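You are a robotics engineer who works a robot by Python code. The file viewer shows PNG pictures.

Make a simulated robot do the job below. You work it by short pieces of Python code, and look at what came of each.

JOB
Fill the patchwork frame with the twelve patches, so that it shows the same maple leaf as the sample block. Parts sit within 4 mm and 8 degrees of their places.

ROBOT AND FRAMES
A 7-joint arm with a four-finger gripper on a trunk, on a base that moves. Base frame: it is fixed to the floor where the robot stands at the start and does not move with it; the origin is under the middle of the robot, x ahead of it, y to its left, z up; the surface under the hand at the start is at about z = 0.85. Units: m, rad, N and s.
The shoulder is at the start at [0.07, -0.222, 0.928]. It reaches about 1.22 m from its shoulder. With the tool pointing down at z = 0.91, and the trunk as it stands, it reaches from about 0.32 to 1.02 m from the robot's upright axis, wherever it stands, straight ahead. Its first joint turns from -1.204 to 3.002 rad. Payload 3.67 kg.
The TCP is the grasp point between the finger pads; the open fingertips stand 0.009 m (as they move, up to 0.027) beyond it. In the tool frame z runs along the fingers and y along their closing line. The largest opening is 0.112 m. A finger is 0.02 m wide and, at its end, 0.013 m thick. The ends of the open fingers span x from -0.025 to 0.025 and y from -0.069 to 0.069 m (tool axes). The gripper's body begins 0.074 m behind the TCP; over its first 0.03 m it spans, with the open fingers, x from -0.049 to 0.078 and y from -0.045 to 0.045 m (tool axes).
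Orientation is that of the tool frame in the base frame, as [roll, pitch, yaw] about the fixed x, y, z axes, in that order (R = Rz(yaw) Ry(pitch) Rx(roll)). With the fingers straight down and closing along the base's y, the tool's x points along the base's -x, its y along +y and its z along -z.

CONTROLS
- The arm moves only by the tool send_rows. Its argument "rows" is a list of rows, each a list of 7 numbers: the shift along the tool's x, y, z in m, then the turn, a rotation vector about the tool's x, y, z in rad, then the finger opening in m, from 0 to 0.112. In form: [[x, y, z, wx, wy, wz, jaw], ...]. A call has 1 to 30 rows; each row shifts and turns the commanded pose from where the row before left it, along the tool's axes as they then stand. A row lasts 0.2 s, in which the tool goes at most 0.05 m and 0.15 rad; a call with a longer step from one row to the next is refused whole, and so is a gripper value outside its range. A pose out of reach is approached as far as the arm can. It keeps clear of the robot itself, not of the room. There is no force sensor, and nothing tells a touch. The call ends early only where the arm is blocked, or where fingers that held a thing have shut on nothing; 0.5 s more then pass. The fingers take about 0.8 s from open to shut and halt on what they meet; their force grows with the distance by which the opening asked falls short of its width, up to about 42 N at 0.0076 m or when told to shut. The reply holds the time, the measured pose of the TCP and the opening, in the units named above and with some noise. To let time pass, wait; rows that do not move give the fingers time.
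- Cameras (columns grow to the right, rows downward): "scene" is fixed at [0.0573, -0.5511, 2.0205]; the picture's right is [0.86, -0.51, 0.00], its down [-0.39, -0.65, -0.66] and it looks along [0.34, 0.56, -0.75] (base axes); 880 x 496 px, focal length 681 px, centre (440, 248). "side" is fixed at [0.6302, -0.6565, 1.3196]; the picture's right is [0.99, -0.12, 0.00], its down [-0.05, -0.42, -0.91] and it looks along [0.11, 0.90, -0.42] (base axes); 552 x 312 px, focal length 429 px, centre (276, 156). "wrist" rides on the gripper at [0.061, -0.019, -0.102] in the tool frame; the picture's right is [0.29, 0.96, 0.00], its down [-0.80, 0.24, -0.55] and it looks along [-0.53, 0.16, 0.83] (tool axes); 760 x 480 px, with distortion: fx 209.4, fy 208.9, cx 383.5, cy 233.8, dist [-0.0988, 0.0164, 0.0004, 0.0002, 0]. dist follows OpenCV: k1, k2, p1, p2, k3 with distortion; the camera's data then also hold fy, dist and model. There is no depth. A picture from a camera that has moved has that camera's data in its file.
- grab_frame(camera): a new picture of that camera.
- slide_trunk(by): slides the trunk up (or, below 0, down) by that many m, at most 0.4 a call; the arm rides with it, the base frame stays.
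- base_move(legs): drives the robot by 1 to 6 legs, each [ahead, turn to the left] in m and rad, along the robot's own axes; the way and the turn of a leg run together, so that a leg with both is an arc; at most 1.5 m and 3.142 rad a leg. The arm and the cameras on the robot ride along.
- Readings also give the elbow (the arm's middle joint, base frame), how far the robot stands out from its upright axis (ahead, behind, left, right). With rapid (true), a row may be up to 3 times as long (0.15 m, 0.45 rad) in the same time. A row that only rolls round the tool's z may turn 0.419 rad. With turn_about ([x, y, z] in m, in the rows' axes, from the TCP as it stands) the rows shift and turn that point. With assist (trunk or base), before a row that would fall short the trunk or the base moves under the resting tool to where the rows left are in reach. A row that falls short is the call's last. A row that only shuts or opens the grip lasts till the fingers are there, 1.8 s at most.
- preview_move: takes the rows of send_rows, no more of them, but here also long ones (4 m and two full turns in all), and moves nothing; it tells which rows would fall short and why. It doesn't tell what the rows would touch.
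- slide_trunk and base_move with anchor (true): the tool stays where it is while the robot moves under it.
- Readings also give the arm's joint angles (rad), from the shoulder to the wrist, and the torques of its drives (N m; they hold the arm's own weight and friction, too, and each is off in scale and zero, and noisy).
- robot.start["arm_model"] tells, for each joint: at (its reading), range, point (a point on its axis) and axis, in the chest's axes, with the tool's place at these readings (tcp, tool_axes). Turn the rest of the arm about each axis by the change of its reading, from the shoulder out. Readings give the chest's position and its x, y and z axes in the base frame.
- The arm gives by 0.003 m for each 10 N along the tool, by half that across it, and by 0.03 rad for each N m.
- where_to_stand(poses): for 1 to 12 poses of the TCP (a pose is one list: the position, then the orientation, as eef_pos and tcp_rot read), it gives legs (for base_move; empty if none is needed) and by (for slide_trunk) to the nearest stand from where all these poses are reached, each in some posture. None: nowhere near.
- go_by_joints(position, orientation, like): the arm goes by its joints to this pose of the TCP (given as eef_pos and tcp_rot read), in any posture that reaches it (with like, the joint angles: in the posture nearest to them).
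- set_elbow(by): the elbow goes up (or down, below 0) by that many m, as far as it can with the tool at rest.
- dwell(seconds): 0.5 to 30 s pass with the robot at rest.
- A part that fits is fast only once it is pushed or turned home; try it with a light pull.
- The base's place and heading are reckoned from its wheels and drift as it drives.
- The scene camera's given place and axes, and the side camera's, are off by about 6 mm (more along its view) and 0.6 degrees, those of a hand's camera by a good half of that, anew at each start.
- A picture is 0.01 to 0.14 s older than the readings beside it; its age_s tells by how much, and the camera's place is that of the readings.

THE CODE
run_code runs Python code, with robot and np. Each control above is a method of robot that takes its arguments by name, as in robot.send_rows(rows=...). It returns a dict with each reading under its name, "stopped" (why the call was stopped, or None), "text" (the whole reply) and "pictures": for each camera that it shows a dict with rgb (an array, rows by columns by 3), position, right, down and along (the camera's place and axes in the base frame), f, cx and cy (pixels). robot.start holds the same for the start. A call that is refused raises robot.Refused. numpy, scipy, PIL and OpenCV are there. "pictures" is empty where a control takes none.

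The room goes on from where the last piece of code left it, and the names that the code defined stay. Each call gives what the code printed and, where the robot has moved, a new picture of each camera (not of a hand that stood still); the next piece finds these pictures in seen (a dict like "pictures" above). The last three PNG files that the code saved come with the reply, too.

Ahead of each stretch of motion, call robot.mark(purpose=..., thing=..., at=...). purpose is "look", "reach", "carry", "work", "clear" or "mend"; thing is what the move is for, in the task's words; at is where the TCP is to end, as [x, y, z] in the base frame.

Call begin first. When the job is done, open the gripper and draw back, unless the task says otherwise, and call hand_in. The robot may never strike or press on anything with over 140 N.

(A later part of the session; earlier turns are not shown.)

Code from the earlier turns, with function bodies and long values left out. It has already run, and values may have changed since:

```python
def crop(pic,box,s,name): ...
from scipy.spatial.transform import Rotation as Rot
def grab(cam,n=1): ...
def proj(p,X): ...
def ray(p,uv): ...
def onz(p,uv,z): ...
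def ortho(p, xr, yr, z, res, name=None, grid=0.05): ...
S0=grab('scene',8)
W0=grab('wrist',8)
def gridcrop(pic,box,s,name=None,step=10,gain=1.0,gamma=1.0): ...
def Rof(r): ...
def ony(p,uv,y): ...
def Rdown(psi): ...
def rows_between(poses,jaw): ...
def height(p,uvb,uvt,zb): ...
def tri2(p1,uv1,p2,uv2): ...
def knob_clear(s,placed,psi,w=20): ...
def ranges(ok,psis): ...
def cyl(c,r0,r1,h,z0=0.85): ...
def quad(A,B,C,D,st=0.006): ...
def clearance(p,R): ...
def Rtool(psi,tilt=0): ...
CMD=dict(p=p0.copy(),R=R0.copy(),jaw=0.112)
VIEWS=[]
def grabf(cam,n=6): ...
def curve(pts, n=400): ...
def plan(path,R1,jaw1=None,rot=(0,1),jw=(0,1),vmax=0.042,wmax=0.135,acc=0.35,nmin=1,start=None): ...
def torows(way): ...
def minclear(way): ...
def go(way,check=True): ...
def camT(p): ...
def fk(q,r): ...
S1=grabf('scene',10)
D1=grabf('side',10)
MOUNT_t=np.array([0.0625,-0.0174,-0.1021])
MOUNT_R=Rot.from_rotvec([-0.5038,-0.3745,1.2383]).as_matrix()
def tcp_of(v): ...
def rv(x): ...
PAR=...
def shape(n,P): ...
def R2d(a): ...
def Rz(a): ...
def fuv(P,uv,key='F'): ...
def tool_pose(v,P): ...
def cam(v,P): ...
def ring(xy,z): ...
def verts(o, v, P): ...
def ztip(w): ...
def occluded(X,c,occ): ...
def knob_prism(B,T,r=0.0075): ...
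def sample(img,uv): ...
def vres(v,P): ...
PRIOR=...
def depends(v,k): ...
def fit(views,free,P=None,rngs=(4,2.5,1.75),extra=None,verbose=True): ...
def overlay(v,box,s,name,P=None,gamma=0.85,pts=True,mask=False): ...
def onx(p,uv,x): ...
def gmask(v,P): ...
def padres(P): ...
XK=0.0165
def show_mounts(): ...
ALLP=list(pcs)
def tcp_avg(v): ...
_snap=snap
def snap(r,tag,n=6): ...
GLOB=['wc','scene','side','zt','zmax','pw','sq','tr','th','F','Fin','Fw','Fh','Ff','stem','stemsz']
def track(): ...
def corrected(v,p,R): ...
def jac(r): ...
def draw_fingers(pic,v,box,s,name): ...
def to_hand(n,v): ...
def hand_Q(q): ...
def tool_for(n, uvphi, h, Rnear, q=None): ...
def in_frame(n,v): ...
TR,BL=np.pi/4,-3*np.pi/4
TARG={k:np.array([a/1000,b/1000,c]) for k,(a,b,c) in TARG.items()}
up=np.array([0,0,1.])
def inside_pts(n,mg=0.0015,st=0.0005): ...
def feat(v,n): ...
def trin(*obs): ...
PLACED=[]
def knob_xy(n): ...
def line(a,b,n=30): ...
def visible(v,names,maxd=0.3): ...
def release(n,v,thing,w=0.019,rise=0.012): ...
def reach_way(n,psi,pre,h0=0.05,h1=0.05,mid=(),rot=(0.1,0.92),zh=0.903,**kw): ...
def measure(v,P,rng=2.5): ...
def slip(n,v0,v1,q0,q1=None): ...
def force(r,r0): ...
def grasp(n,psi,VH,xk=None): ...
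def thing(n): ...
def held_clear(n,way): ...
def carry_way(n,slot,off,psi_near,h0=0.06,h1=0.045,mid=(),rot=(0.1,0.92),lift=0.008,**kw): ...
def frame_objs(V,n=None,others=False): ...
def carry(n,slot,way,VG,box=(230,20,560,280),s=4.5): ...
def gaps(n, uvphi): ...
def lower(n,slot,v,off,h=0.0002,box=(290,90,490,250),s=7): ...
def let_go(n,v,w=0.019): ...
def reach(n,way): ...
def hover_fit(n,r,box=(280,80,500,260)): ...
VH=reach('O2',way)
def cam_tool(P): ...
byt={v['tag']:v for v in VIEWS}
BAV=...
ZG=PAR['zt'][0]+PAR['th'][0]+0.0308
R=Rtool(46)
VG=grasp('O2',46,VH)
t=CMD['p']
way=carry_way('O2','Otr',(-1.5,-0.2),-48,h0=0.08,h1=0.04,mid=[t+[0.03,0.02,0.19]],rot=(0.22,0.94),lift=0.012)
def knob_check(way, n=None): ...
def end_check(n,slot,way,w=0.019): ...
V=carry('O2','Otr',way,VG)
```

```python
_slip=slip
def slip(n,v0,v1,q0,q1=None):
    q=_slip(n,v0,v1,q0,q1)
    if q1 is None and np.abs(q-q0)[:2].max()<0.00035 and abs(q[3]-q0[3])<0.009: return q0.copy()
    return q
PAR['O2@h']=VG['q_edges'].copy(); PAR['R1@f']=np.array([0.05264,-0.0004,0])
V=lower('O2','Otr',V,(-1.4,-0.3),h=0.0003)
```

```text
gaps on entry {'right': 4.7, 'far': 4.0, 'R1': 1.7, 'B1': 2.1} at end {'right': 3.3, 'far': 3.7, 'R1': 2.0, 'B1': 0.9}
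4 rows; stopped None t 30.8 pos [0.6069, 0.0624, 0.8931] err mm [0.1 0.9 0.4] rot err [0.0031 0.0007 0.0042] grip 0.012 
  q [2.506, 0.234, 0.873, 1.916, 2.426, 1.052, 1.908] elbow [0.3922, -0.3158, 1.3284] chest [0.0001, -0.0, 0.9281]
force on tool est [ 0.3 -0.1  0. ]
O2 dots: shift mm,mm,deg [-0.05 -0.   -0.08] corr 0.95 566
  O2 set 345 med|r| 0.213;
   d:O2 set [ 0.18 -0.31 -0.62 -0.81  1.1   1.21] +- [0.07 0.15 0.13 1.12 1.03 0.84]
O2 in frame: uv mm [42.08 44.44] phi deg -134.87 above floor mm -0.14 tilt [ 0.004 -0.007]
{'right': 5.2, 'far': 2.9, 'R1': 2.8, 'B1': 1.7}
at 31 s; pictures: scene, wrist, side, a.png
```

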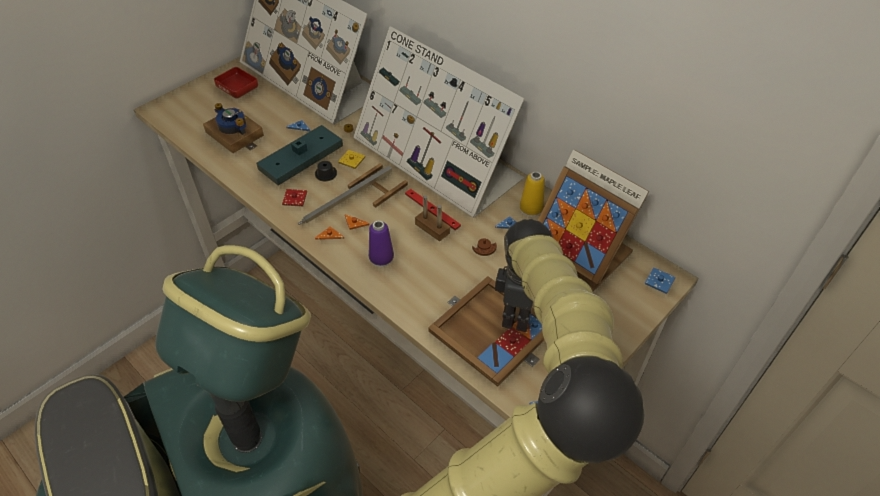

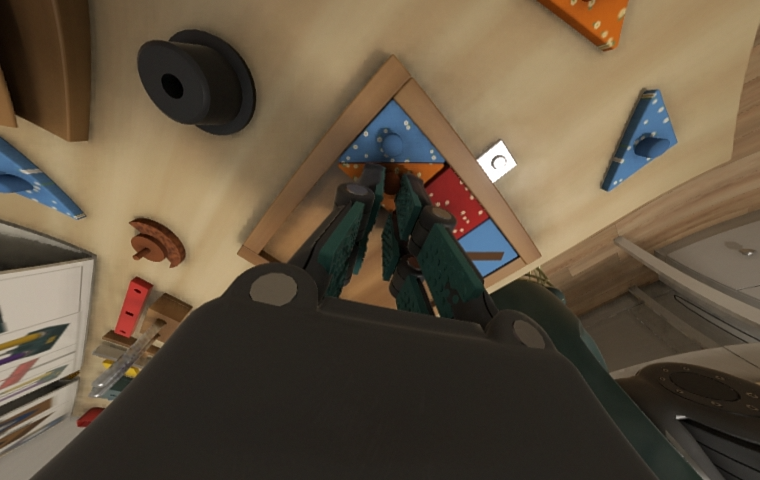

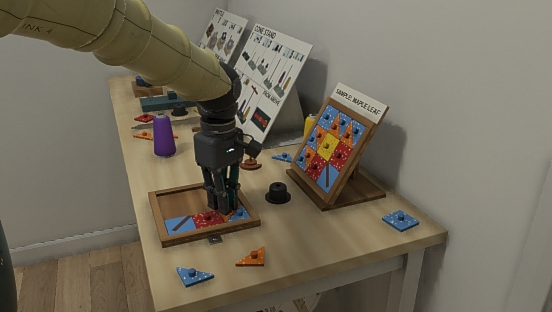

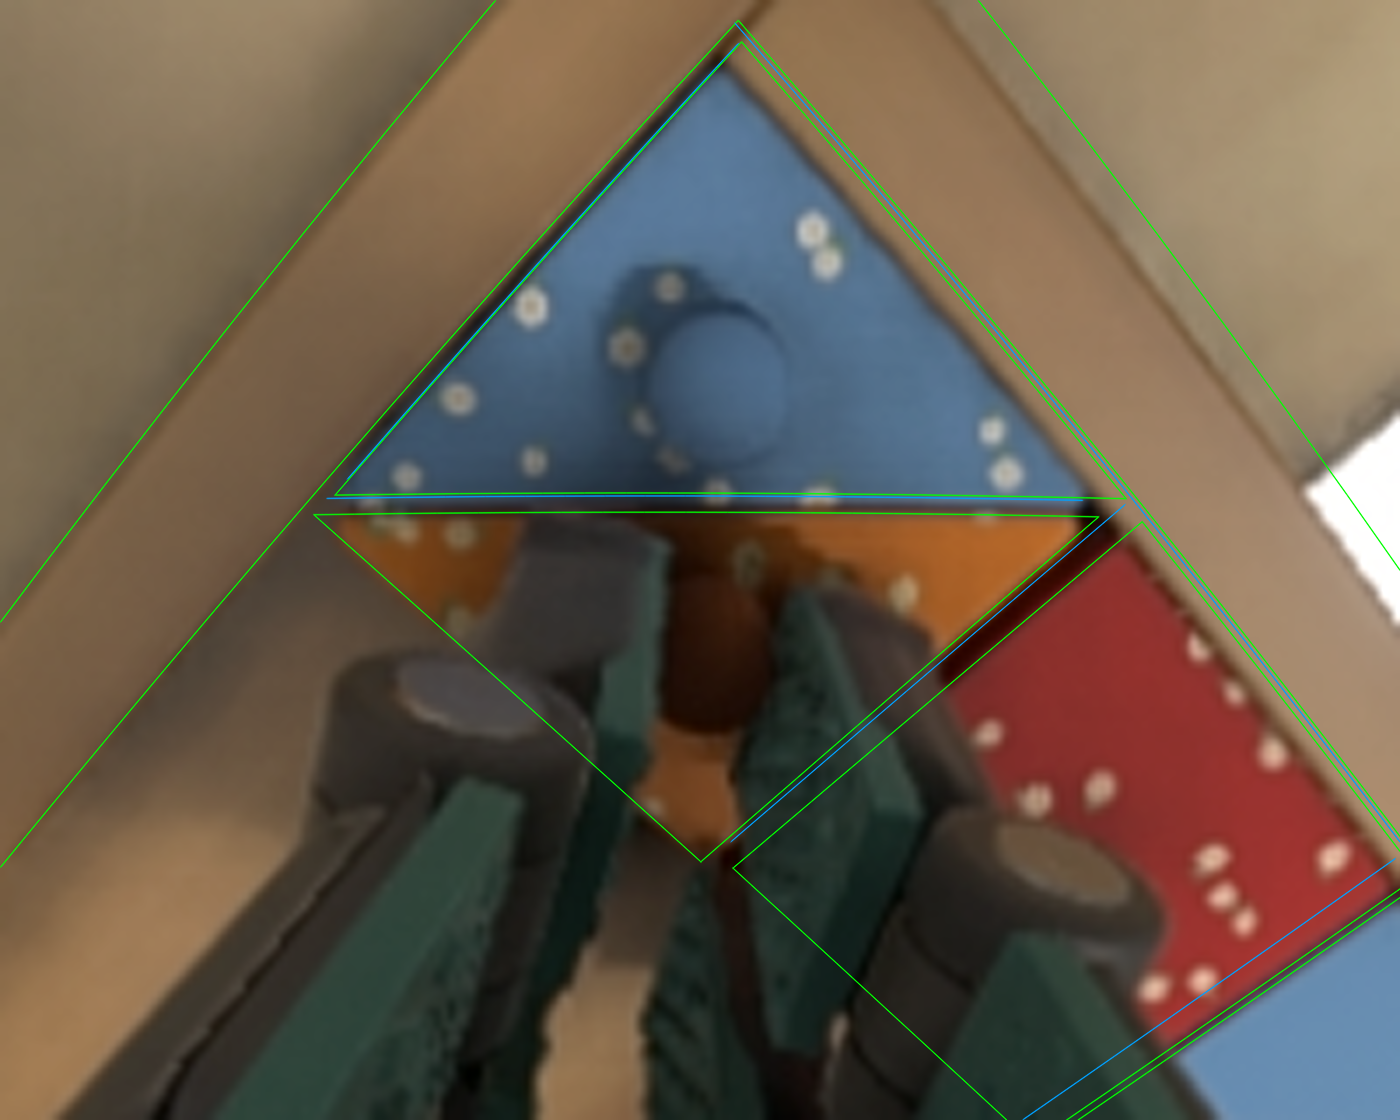

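```python
def locate(V,prev=None,span=(0,-0.0015,0.0015)):
    k='d:'+V['tag']; starts=[np.r_[a,b,0,0,0,0] for a in span for b in span]
    if prev is not None:
        p,R=tool_pose(prev,PAR); starts.append(np.r_[p+V['cmd']['p']-prev['cmd']['p']-V['tcp'][0],0,0,0])
    sc=[]
    for s in starts:
        PAR[k]=s.astype(float).copy(); fit([V],[k],rngs=(2.5,1.75),verbose=False); sc.append((np.exp(-(vres(V,PAR)/0.4)**2).sum(),PAR[k].copy()))
    PAR[k]=max(sc,key=lambda x:x[0])[1]; fit([V],[k],rngs=(1.75,))
Vo=VIEWS[-2]; locate(V,Vo); q,_=in_frame('O2',V); print(gaps('O2',q))
for v in (Vo,V): v['objs']=v['objs']+['B2','O1','B3']
BAV+= [Vo,V,VIEWS[-3]]
PRIOR.pop('R1@f',None); PRIOR.pop('B1@f',None)
fit(BAV+[S0,S1,D1],GLOB+['intr','R1@f','B1@f','O2@h']+ALLP+['d:'+v['tag'] for v in BAV],rngs=(2.5,1.75),extra=lambda P:np.r_[padres(P),(verts('O2@h',VG,P)[0][:,2]-P['zt'][0])/0.0001])
q,_=in_frame('O2',V); print(gaps('O2',q)); track()
overlay(V,(230,40,560,290),4.5,'a.png')
```

```text
O2 set 511 med|r| 0.203;
   d:O2 set [ 0.79 -2.59 -0.38  0.13 -0.06  2.18] +- [0.06 0.06 0.11 0.93 1.02 0.65]
O2 in frame: uv mm [44.42 44.46] phi deg -134.81 above floor mm 0.11 tilt [ 0.002 -0.008]
{'right': 2.8, 'far': 2.9, 'R1': 2.8, 'B1': 0.1}
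  start 533 med|r| 0.134;  R1 high 746 med|r| 0.103;  R1 hover 683 med|r| 0.107;  R1 down 430 med|r| 0.112;  R1 over 984 med|r| 0.097;  R1 set 982 med|r| 0.109;  B1 hover 247 med|r| 0.116;  B1 over 1213 med|r| 0.117;  B1 set 1144 med|r| 0.123;  O2 hover 421 med|r| 0.112;  O2 over 929 med|r| 0.181;  O2 set 775 med|r| 0.183;  O2 grip 517 med|r| 0.122;  S0 247 med|r| 0.146;  S1 735 med|r| 0.134;  D1 809 med|r| 0.133;
   wc [-3.24  0.63  0.26  3.47 -4.37 -1.21] +- [0.22 0.14 0.47 1.07 0.61 0.69]
   scene [ 1.57  9.15 -6.64  1.12  5.03 -2.48] +- [1.61 1.43 1.77 1.28 1.11 0.72]
   side [ -3.82 -12.21  -1.05  -3.43  -0.42  -4.93] +- [1.02 0.71 1.07 0.85 1.11 0.7 ]
   zt [848.8] +- [0.47]
   zmax [26.8] +- [0.39]
   pw [-0.02] +- [0.09]
   sq [50.62] +- [0.05]
   tr [49.76] +- [0.06]
   th [5.93] +- [0.04]
   F [564.63  81.24 273.3 ] +- [0.14 0.14 0.84]
   Fin [157.5] +- [0.12]
   Fw [14.13] +- [0.03]
   Fh [14.94] +- [0.08]
   Ff [8.02] +- [0.08]
   stem [ 51.98 -52.03] +- [0.05 0.05]
   stemsz [50.63] +- [0.06]
   intr [-0.98  0.09 -1.12 -2.67 -0.7   0.11] +- [1.33 0.62 0.87 1.35 0.55 0.17]
   R1@f [52.54 -0.46 -0.9 ] +- [0.06 0.05 1.88]
   B1@f [ 61.49  60.92 786.48] +- [0.09 0.09 3.3 ]
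   O2@h [   16.33     0.19    30.16 -2848.66    -1.22    -1.36] +- [0.15 0.2  0.5  5.2  2.42 3.52]
   BS [950.46   0.34 446.18] +- [ 0.48  0.41 10.1 ]
   B1 [ 794.28   -3.68 -723.31] +- [0.28 0.25 3.65]
   O1 [ 659.69  -83.12 -890.12] +- [0.22 0.21 1.96]
   B2 [  557.83  -117.3  -1960.71] +- [0.24 0.24 1.79]
   B3 [763.68 306.03 964.6 ] +- [0.29 0.31 4.78]
   R1 [529.02 284.99 -77.07] +- [0.17 0.16 2.3 ]
   O2 [  522.3    426.86 -2037.44] +- [0.23 0.21 2.32]
   O3 [  455.61   495.77 -2561.23] +- [0.28 0.25 2.71]
   O4 [ 389.21  491.17 1074.69] +- [0.33 0.28 3.42]
   R2 [368.05 643.89 957.48] +- [ 0.46  0.46 11.12]
   Y [548.28 698.39 591.22] +- [ 0.62  0.7  27.2 ]
   B4 [486.13 889.73 839.56] +- [ 0.68  0.87 16.97]
   d:start [ 0.19  0.35  0.34  0.3  -0.98  1.56] +- [0.34 0.31 0.33 0.67 0.9  0.56]
   d:R1 high [-0.33 -0.11 -0.53 -0.07  0.17 -0.19] +- [0.21 0.19 0.18 0.59 1.   0.53]
   d:R1 hover [-0.2   0.45  0.34  0.22  0.36 -0.79] +- [0.17 0.16 0.15 0.6  1.03 0.56]
   d:R1 down [-0.25  0.23 -0.22  0.26 -0.46  1.31] +- [0.17 0.16 0.15 0.61 1.06 0.59]
   d:R1 over [-0.    0.82  0.3  -0.63  0.74 -0.55] +- [0.16 0.16 0.14 0.63 0.72 0.56]
   d:R1 set [-1.01  0.51  0.25  0.85  1.46 -1.33] +- [0.16 0.16 0.14 0.61 0.71 0.56]
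   d:B1 hover [ 0.5   0.2  -0.8   0.38 -0.81  1.14] +- [0.25 0.26 0.26 1.15 1.11 0.98]
   d:B1 over [-0.5   0.17 -0.32 -0.44 -0.65 -0.61] +- [0.16 0.16 0.13 0.56 0.74 0.52]
   d:B1 set [ 0.04  0.12  0.34 -0.37  0.11 -0.2 ] +- [0.16 0.16 0.13 0.55 0.74 0.55]
   d:O2 hover [ 0.27 -0.25  0.4  -0.09  0.06 -0.88] +- [0.24 0.22 0.24 1.15 1.09 0.88]
   d:O2 over [ 0.4  -0.41  0.17  0.63 -0.21  1.12] +- [0.2  0.19 0.13 0.65 0.82 0.6 ]
   d:O2 set [ 0.29 -1.66  0.01 -0.63 -0.92  1.56] +- [0.2  0.19 0.14 0.63 0.82 0.63]
   d:O2 grip [ 0.63 -0.43 -0.26 -0.59 -0.55  0.14] +- [0.26 0.24 0.24 1.15 1.06 1.01]
O2 in frame: uv mm [44.46 44.51] phi deg -134.82 above floor mm 0.35 tilt [ 0.002 -0.007]
{'right': 2.8, 'far': 2.9, 'R1': 3.0, 'B1': 0.1}
B1 grip true-cmd [1.09 0.16 1.21] [ 3.  -1.2  5.9] d [-0.23 -0.22 -0.18 -0.19  0.32  0.35]
B1 over true-cmd [0.88 1.03 0.72] [-0.2 -0.9  0.2] d [-0.5   0.17 -0.32 -0.44 -0.65 -0.61]
B1 set true-cmd [1.17 0.83 0.76] [-1.  -1.   0.3] d [ 0.04  0.12  0.34 -0.37  0.11 -0.2 ]
B1 off true-cmd [1.05 0.04 0.86] [-1.7 -0.7  0.5] d [-1.21  0.16  0.38 -1.    1.16  0.35]
O2 hover true-cmd [-0.86  0.93  0.74] [ 1.6 -0.3  2.7] d [ 0.27 -0.25  0.4  -0.09  0.06 -0.88]
O2 grip true-cmd [-0.07  1.12  0.75] [ 2.4 -1.2  6.2] d [ 0.63 -0.43 -0.26 -0.59 -0.55  0.14]
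O2 over true-cmd [0.6  0.97 0.46] [-4.6 -1.4  2.1] d [ 0.4  -0.41  0.17  0.63 -0.21  1.12]
O2 set true-cmd [1.51 0.59 0.64] [ 2.3 -0.4  5.4] d [ 0.29 -1.66  0.01 -0.63 -0.92  1.56]
at 31 s; pictures: a.png
```

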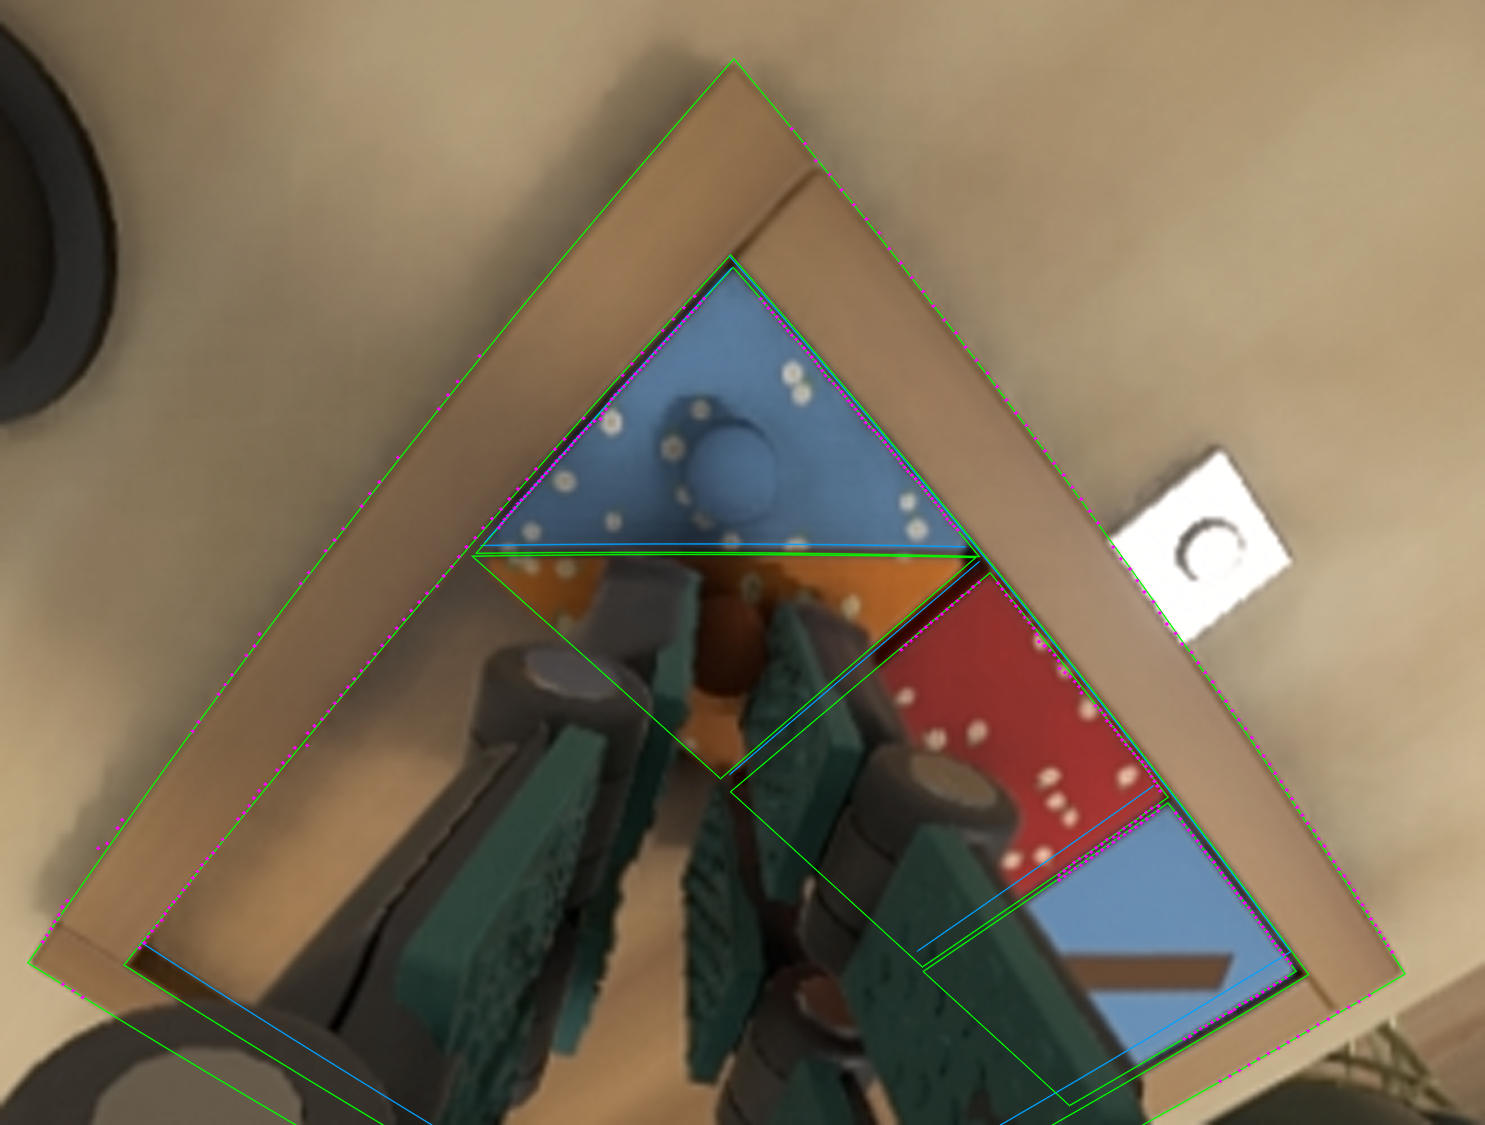

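```python
OFFS=np.array([0.0008,0.0008,0.0007]); FERR=OFFS
def snap(r,tag,n=6):
    v=_snap(r,tag,n); p,R=tcp_avg(v); pc=CMD['p']+OFFS
    if np.linalg.norm(pc-p)<0.003: p=(p+pc)/2
    v['tcp']=(p,R); v['objs']=[]; PAR['d:'+tag]=np.zeros(6); return v
ZG=PAR['zt'][0]+PAR['th'][0]+0.0305; print(ZG)
def lower(n,slot,v,off,h=0.0003,box=(290,90,490,250),s=7):
    _,Rn=tool_pose(v,PAR); way=[]; off=np.array([off[0]/1000,off[1]/1000,0]); print('gaps on entry',gaps(n,TARG[slot]+off),'at end',gaps(n,TARG[slot]))
    for hh,f in [(0.010,1),(0.0048,1),(0.0018,0.6),(h,0)]:
        p,R=tool_for(n,TARG[slot]+f*off,hh,Rn); pc,Rc=corrected(v,p,R); way.append((pc,Rc,CMD['jaw']))
    r=go(way); V=snap(r,n+' set'); frame_objs(V,n); force(r,v['r'])
    PAR[n+'@h']=slip(n,v,V,PAR[n+'@h'])
    locate(V,v); q,_=in_frame(n,V); print(gaps(n,q)); overlay(V,box,s,'a.png',pts=False); return V
def let_go(n,v,w=0.019):
    robot.mark(purpose='clear',thing=thing(n),at=[float(x) for x in CMD['p']]); q0,_=in_frame(n,v)
    r=go([(CMD['p']+0.0005*up,CMD['R'].copy(),w)]); V=snap(r,n+' off'); frame_objs(V,n); force(r,v['r'])
    locate(V,v,span=(0,))
    _,h=in_frame(n,V); q1=PAR[n+'@h'].copy(); q1[2]+=h
    PAR[n+'@h']=slip(n,v,V,PAR[n+'@h'],q1); PAR[n+'@f']=in_frame(n,V)[0]; PLACED.append(n+'@f'); print(gaps(n,PAR[n+'@f']))
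    return V
def carry(n,slot,way,VG,box=(230,20,560,280),s=4.5):
    pe,_=tool_for(n,TARG[slot],0,way[-1][1]); robot.mark(purpose='carry',thing=thing(n),at=[float(x) for x in pe])
    r=go(way); V=snap(r,n+' over'); frame_objs(V,n)
    PAR[n+'@h']=slip(n,VG,V,PAR[n+'@h'])
    locate(V)
    for o in PLACED: PRIOR[o]=(PAR[o].copy(),np.array([0.0002,0.0002,0.005]))
    fit([V],['d:'+V['tag']]+PLACED,rngs=(1.75,)); q,_=in_frame(n,V); print(gaps(n,q))
    overlay(V,box,s,'a.png'); return V
V=let_go('O2',V)
t=np.array([0.748,0.300,0.902])
way=reach_way('B3',18,[],h0=0.04,h1=0.04,mid=[t+[-0.10,-0.02,0.08]],rot=(0.05,0.8),vmax=0.036)
print(np.array([[*w[0],clearance(w[0],w[1])[0]] for w in way]).round(3)); knob_check(way)
R=Rtool(18); print(clearance(np.array([*knob_xy('B3'),ZG])-R[:,0]*XK,R))
```

```text
0.8852259536623216
O2 in frame: uv mm [44.46 44.51] phi deg -134.82 above floor mm 0.35 tilt [ 0.002 -0.007]
1 rows; stopped None t 31.4 pos [0.609, 0.0618, 0.8939] err mm [2.2 0.3 0.7] rot err [0.0031 0.0007 0.0042] grip 0.0192 
  q [2.508, 0.234, 0.873, 1.916, 2.426, 1.054, 1.908] elbow [0.3939, -0.3153, 1.3287] chest [-0.0, -0.0001, 0.9281]
force on tool est [ 0.4  0.  -0.4]
  O2 off 457 med|r| 0.146;
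   d:O2 off [ 0.24 -0.44 -0.16  0.41  0.08  0.93] +- [0.06 0.06 0.1  0.91 1.01 0.63]
O2 in frame: uv mm [44.44 44.39] phi deg -134.83 above floor mm 0.8 tilt [ 0.003 -0.008]
O2 dots: shift mm,mm,deg [ 0.26 -0.11  0.44] corr 0.7 432
O2 in frame: uv mm [44.61 44.61] phi deg -134.4 above floor mm -0.0 tilt [ 0.003 -0.008]
{'right': 2.6, 'far': 2.9, 'R1': 3.0, 'B1': -0.3}
14 rows, clearance (np.float64(29.1), 'board') top z 0.952
[[0.607 0.062 0.902 0.069]
 [0.609 0.072 0.916 0.065]
 [0.615 0.094 0.928 0.054]
 [0.623 0.121 0.937 0.05 ]
 [0.631 0.145 0.943 0.056]
 [0.64  0.166 0.947 0.057]
 [0.65  0.188 0.95  0.058]
 [0.661 0.209 0.952 0.054]
 [0.675 0.232 0.951 0.043]
 [0.694 0.258 0.948 0.038]
 [0.717 0.283 0.939 0.033]
 [0.736 0.296 0.925 0.031]
 [0.746 0.3   0.911 0.029]
 [0.747 0.301 0.902 0.029]]
knobs: fingers 2.0 O2@f held 9000 None
(np.float64(0.017829623066048544), 'ycone')
at 31 s; pictures: scene, wrist, side
```

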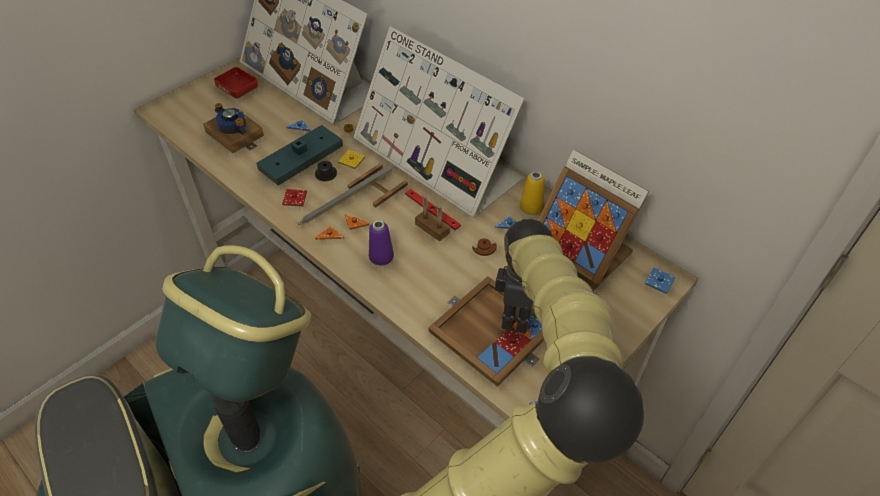

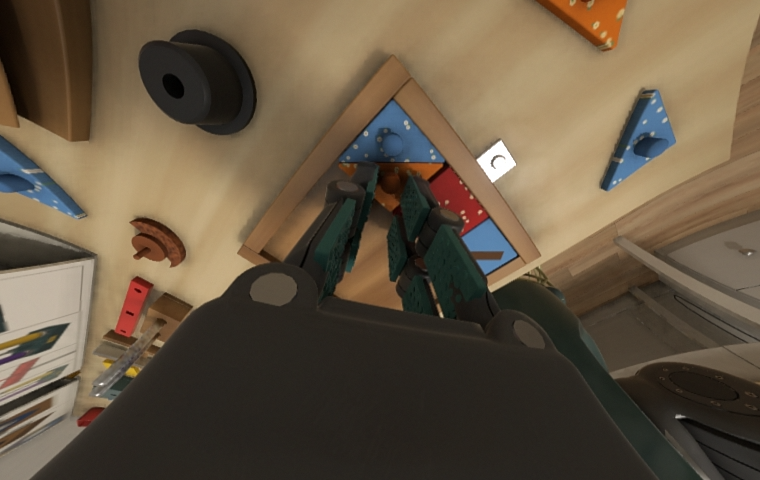

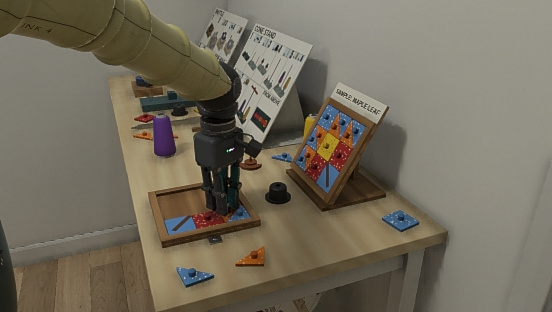

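```python
def reach_way(n,psi,h0=0.04,h1=0.05,mid=(),rot=(0.1,0.92),zh=0.904,lift=0.018,**kw):
    R=Rtool(psi); tgt=np.array([*knob_xy(n),zh])-R[:,0]*XK-OFFS
    a=CMD['p']+lift*up
    path=np.r_[line(CMD['p'],a)[:-1],curve([a,a+h0*up,*mid,tgt+h1*up,tgt])]
    way=plan(path,R,0.026,rot=rot,jw=(0.3,0.7),acc=0.25,**kw)
    print(len(way),'rows, clearance',minclear(way),'top z',max(w[0][2] for w in way).round(3),'at grasp',clearance(np.array([*tgt[:2],ZG]),R)); knob_check(way); return way
way=reach_way('B3',18,h0=0.03,h1=0.04,mid=[t+[-0.10,-0.02,0.07]],rot=(0.07,0.8),vmax=0.036)
VH=reach('B3',way)
D=grabf('side',6); crop(D,(230,40,370,190),7,'b.png')
```

```text
15 rows, clearance (np.float64(29.6), 'board') top z 0.949 at grasp (np.float64(0.017829623066048544), 'ycone')
knobs: fingers 2.0 O2@f held 9000 None
15 rows; stopped None t 34.9 pos [0.7473, 0.3012, 0.9029] err mm [ 0.1  1.1 -0.4] rot err [ 0.0015 -0.0027  0.0048] grip 0.0261 
  q [2.117, -0.14, 1.162, 1.157, 2.265, 1.403, 0.801] elbow [0.518, -0.1146, 1.1791] chest [0.0001, 0.0002, 0.9281]
  B3 hover 88 med|r| 0.073;
   B3 [763.56 305.68 971.49] +- [0.42 0.42 5.73]
   d:B3 hover [-0.   -0.   -0.12  0.    0.02  0.  ] +- [0.4  0.4  0.36 1.2  1.2  1.2 ]
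at 35 s; pictures: scene, wrist, side, a.png, b.png
```

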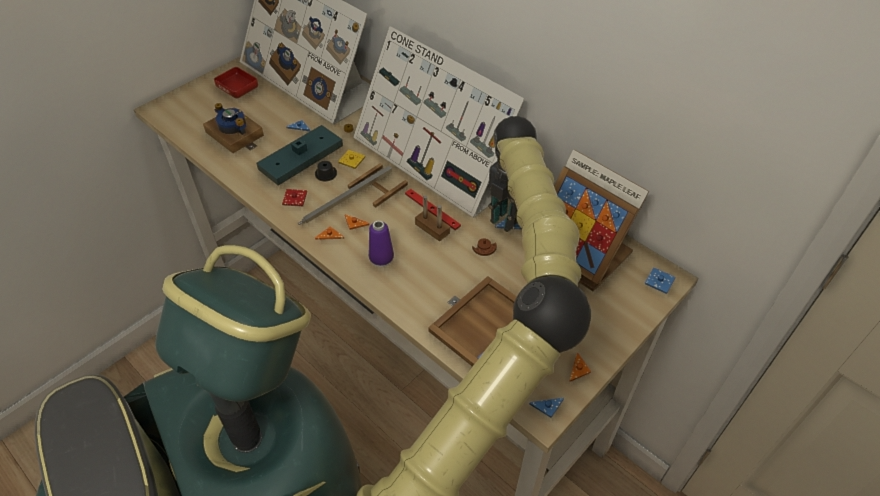

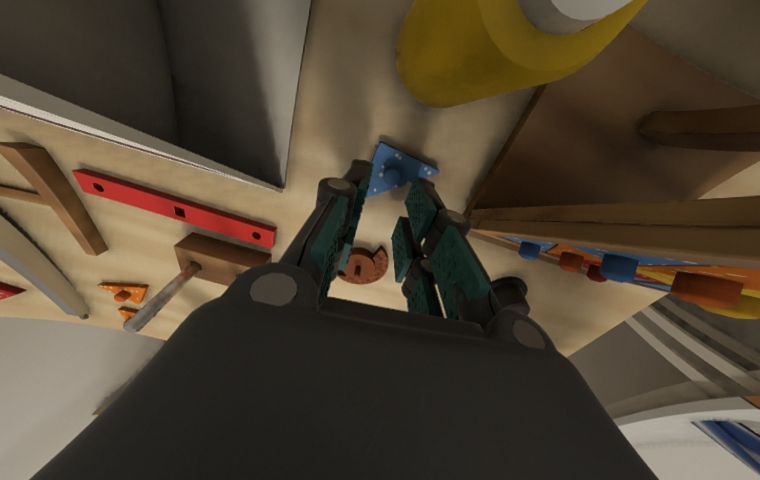

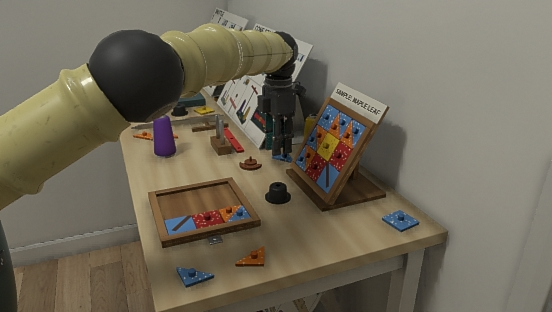

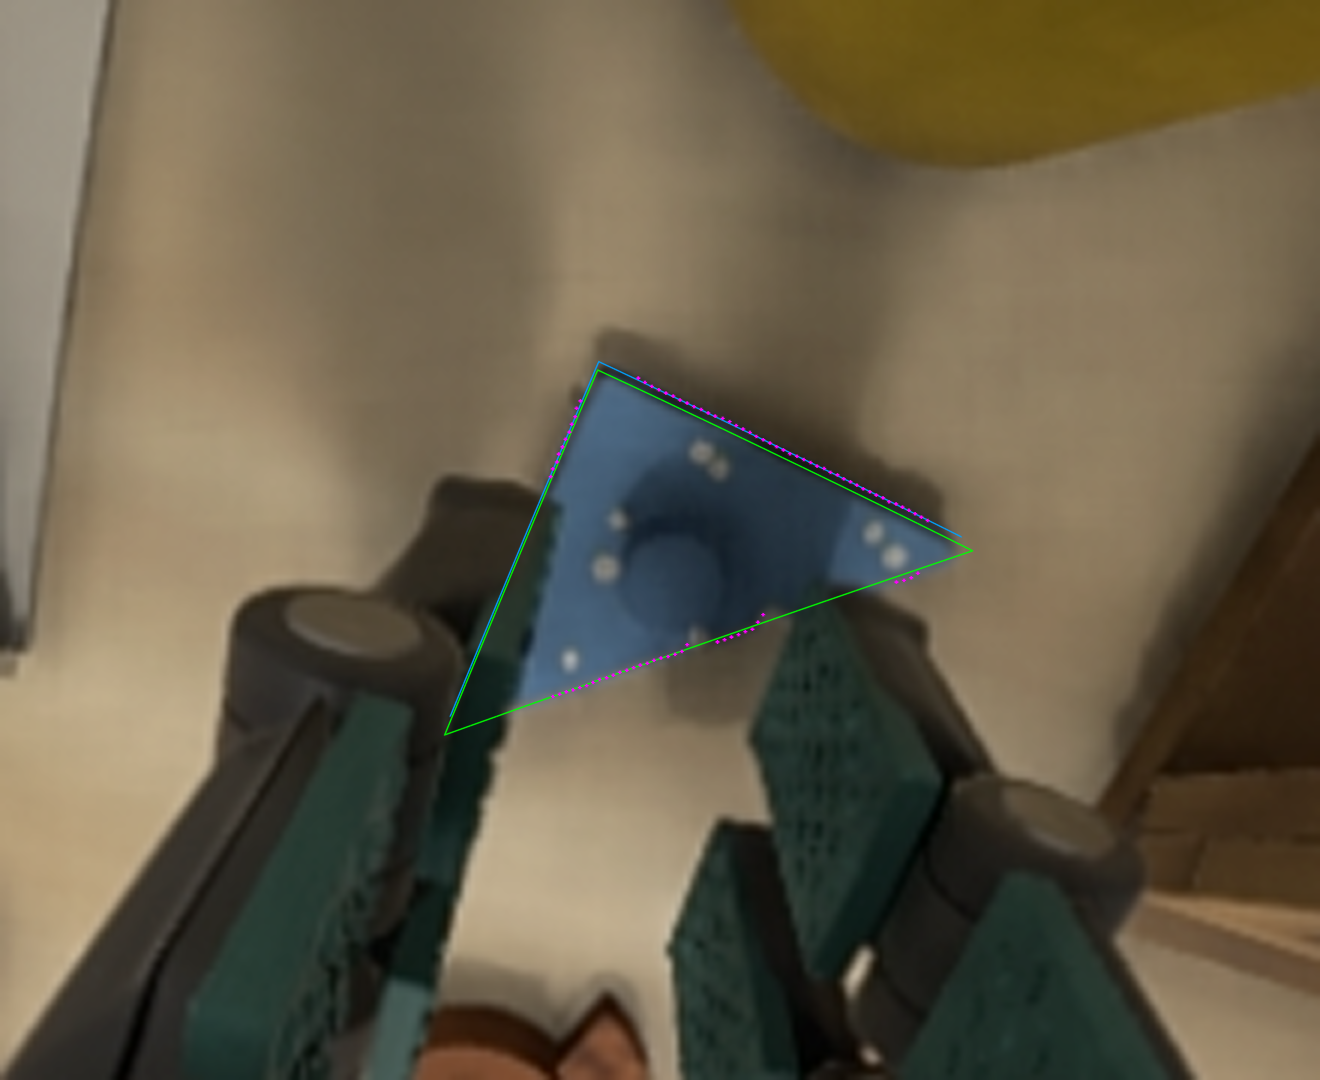

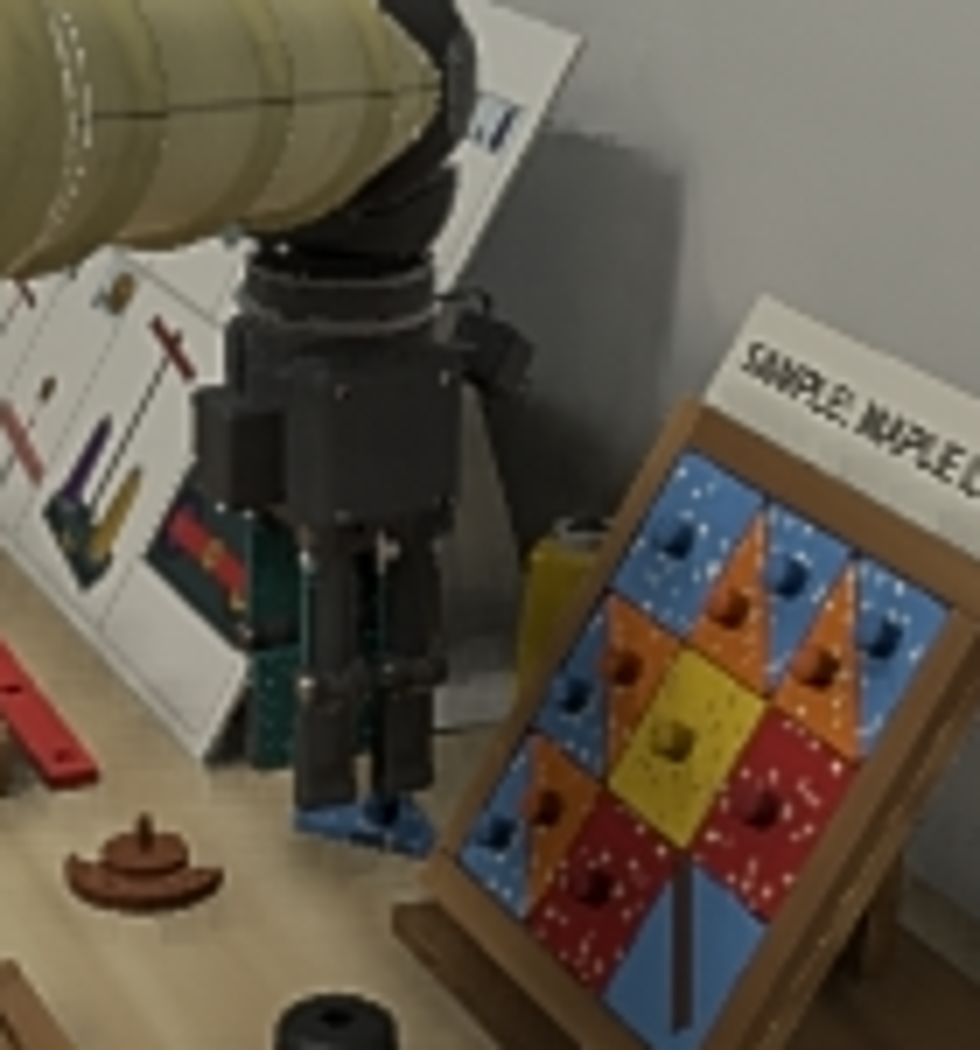

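```python
VG=grasp('B3',18,VH)
t=CMD['p']
TARG['Btm']=np.array([0.0100,0.0610,TR])
way=carry_way('B3','Btm',(-1.2,-1.2),-66,h0=0.05,h1=0.04,mid=[t+[-0.10,-0.02,0.11]],rot=(0.2,0.94),lift=0.012)
end_check('B3','Btm',way); print(robot.preview_move(rows=torows(way))['text'])
```

```text
move [  0.3  -1.  -17.8]
4 rows; stopped None t 36.3 pos [0.7477, 0.3004, 0.8865] err mm [0.2 1.2 1. ] rot err [-0.0044 -0.0041  0.0014] grip 0.0118 
  q [2.103, -0.141, 1.152, 1.166, 2.258, 1.391, 0.813] elbow [0.5179, -0.1174, 1.1722] chest [-0.0, 0.0001, 0.9281]
force on tool est [-0.4 -0.4  1.9]
expected [ 16.69   0.1   31.56 660.75   5.91   1.63]
  B3 grip 67 med|r| 0.089;
   B3@h [ 16.7    0.14  31.47 650.16   5.81   1.87] +- [0.12 0.11 0.33 5.75 2.9  3.24]
   d:B3 grip [ 0.   -0.   -0.1   0.02  0.07  0.  ] +- [0.4  0.4  0.33 1.2  1.2  1.2 ]
B3 dots: shift mm,mm,deg [ 0.09 -0.33  0.25] corr 0.93 750
16 rows; psi -66.6 clear (np.float64(22.5), 'ycone') held (np.float64(33.1), 'ycone') top z 0.961
knobs: fingers 17.8 O2@f held 12.0 O2@f
every row is in reach
at 36 s; pictures: scene, wrist, side, a.png
```

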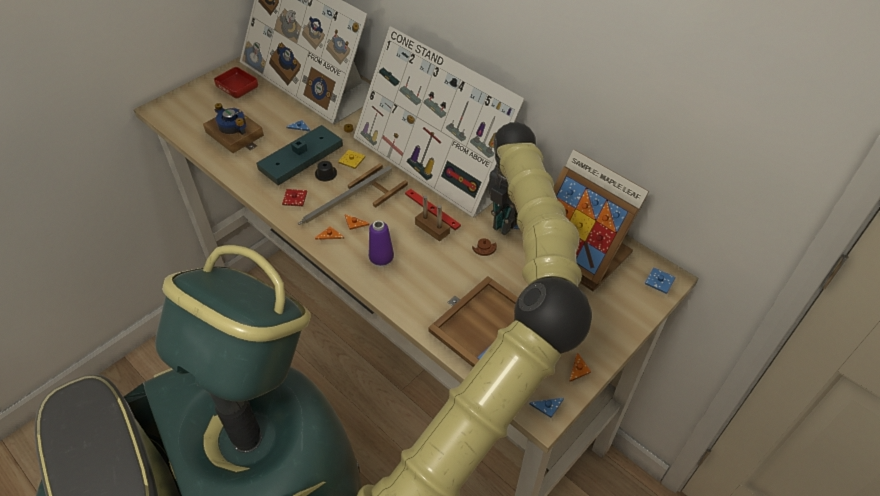

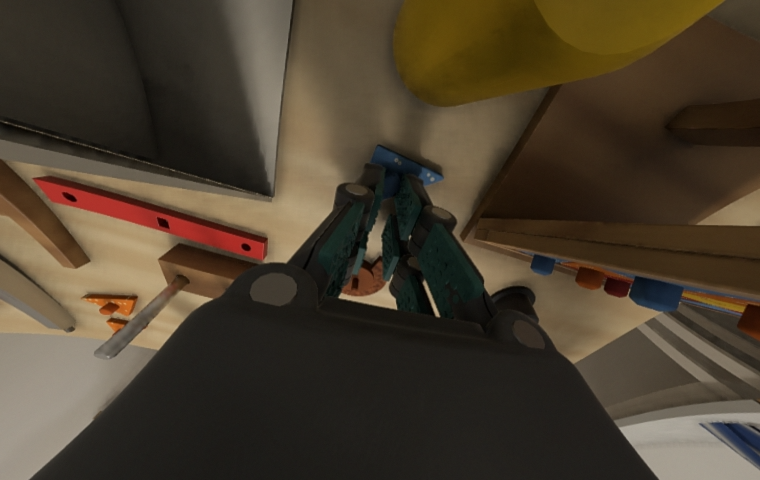

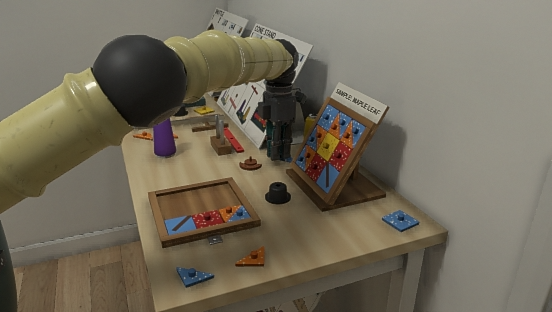

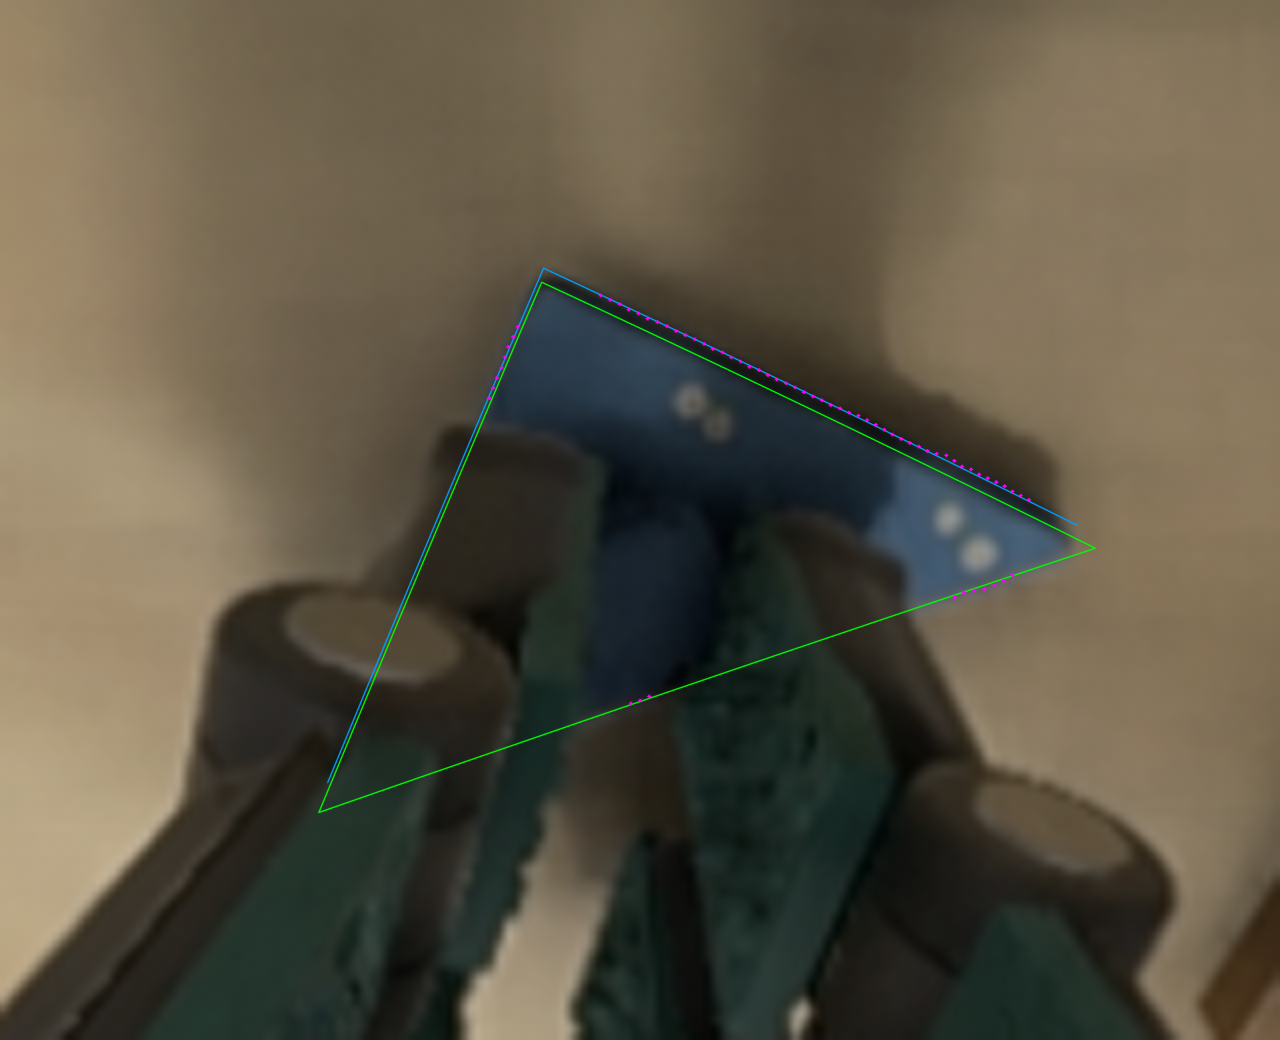

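```python
PAR['B3@h']=(VG['q_edges']+VG['q_dots'])/2
V=carry('B3','Btm',way,VG)
```

```text
16 rows; stopped None t 40.0 pos [0.6172, 0.1056, 0.9111] err mm [-0.3  2.1  0.6] rot err [0.0011 0.0003 0.0033] grip 0.0118 
  q [2.506, 0.154, 0.894, 1.822, 2.492, 1.089, 2.243] elbow [0.3966, -0.2757, 1.3291] chest [0.0014, -0.0005, 0.928]
B3 dots: shift mm,mm,deg [-0.    0.01 -0.07] corr 0.91 750
  B3 over 961 med|r| 0.143;
   d:B3 over [ 0.91 -0.07 -0.22  0.5   0.12 -0.07] +- [0.07 0.07 0.1  0.82 0.83 0.58]
  B3 over 963 med|r| 0.14;
   d:B3 over [ 0.87 -0.05 -0.13  0.24 -0.57 -0.05] +- [0.1  0.09 0.11 0.87 0.9  0.69]
   R1@f [52.52 -0.48 -0.52] +- [0.08 0.09 3.03]
   B1@f [ 61.56  60.98 787.91] +- [0.09 0.09 3.09]
   O2@f [   44.46    44.43 -2345.13] +- [0.1  0.1  3.33]
B3 in frame: uv mm [ 8.22 61.11] phi deg 45.3 above floor mm 16.75 tilt [-0.    -0.001]
{'far': 1.0, 'B1': 5.4, 'O2': 2.8}
at 40 s; pictures: scene, wrist, side, a.png
```

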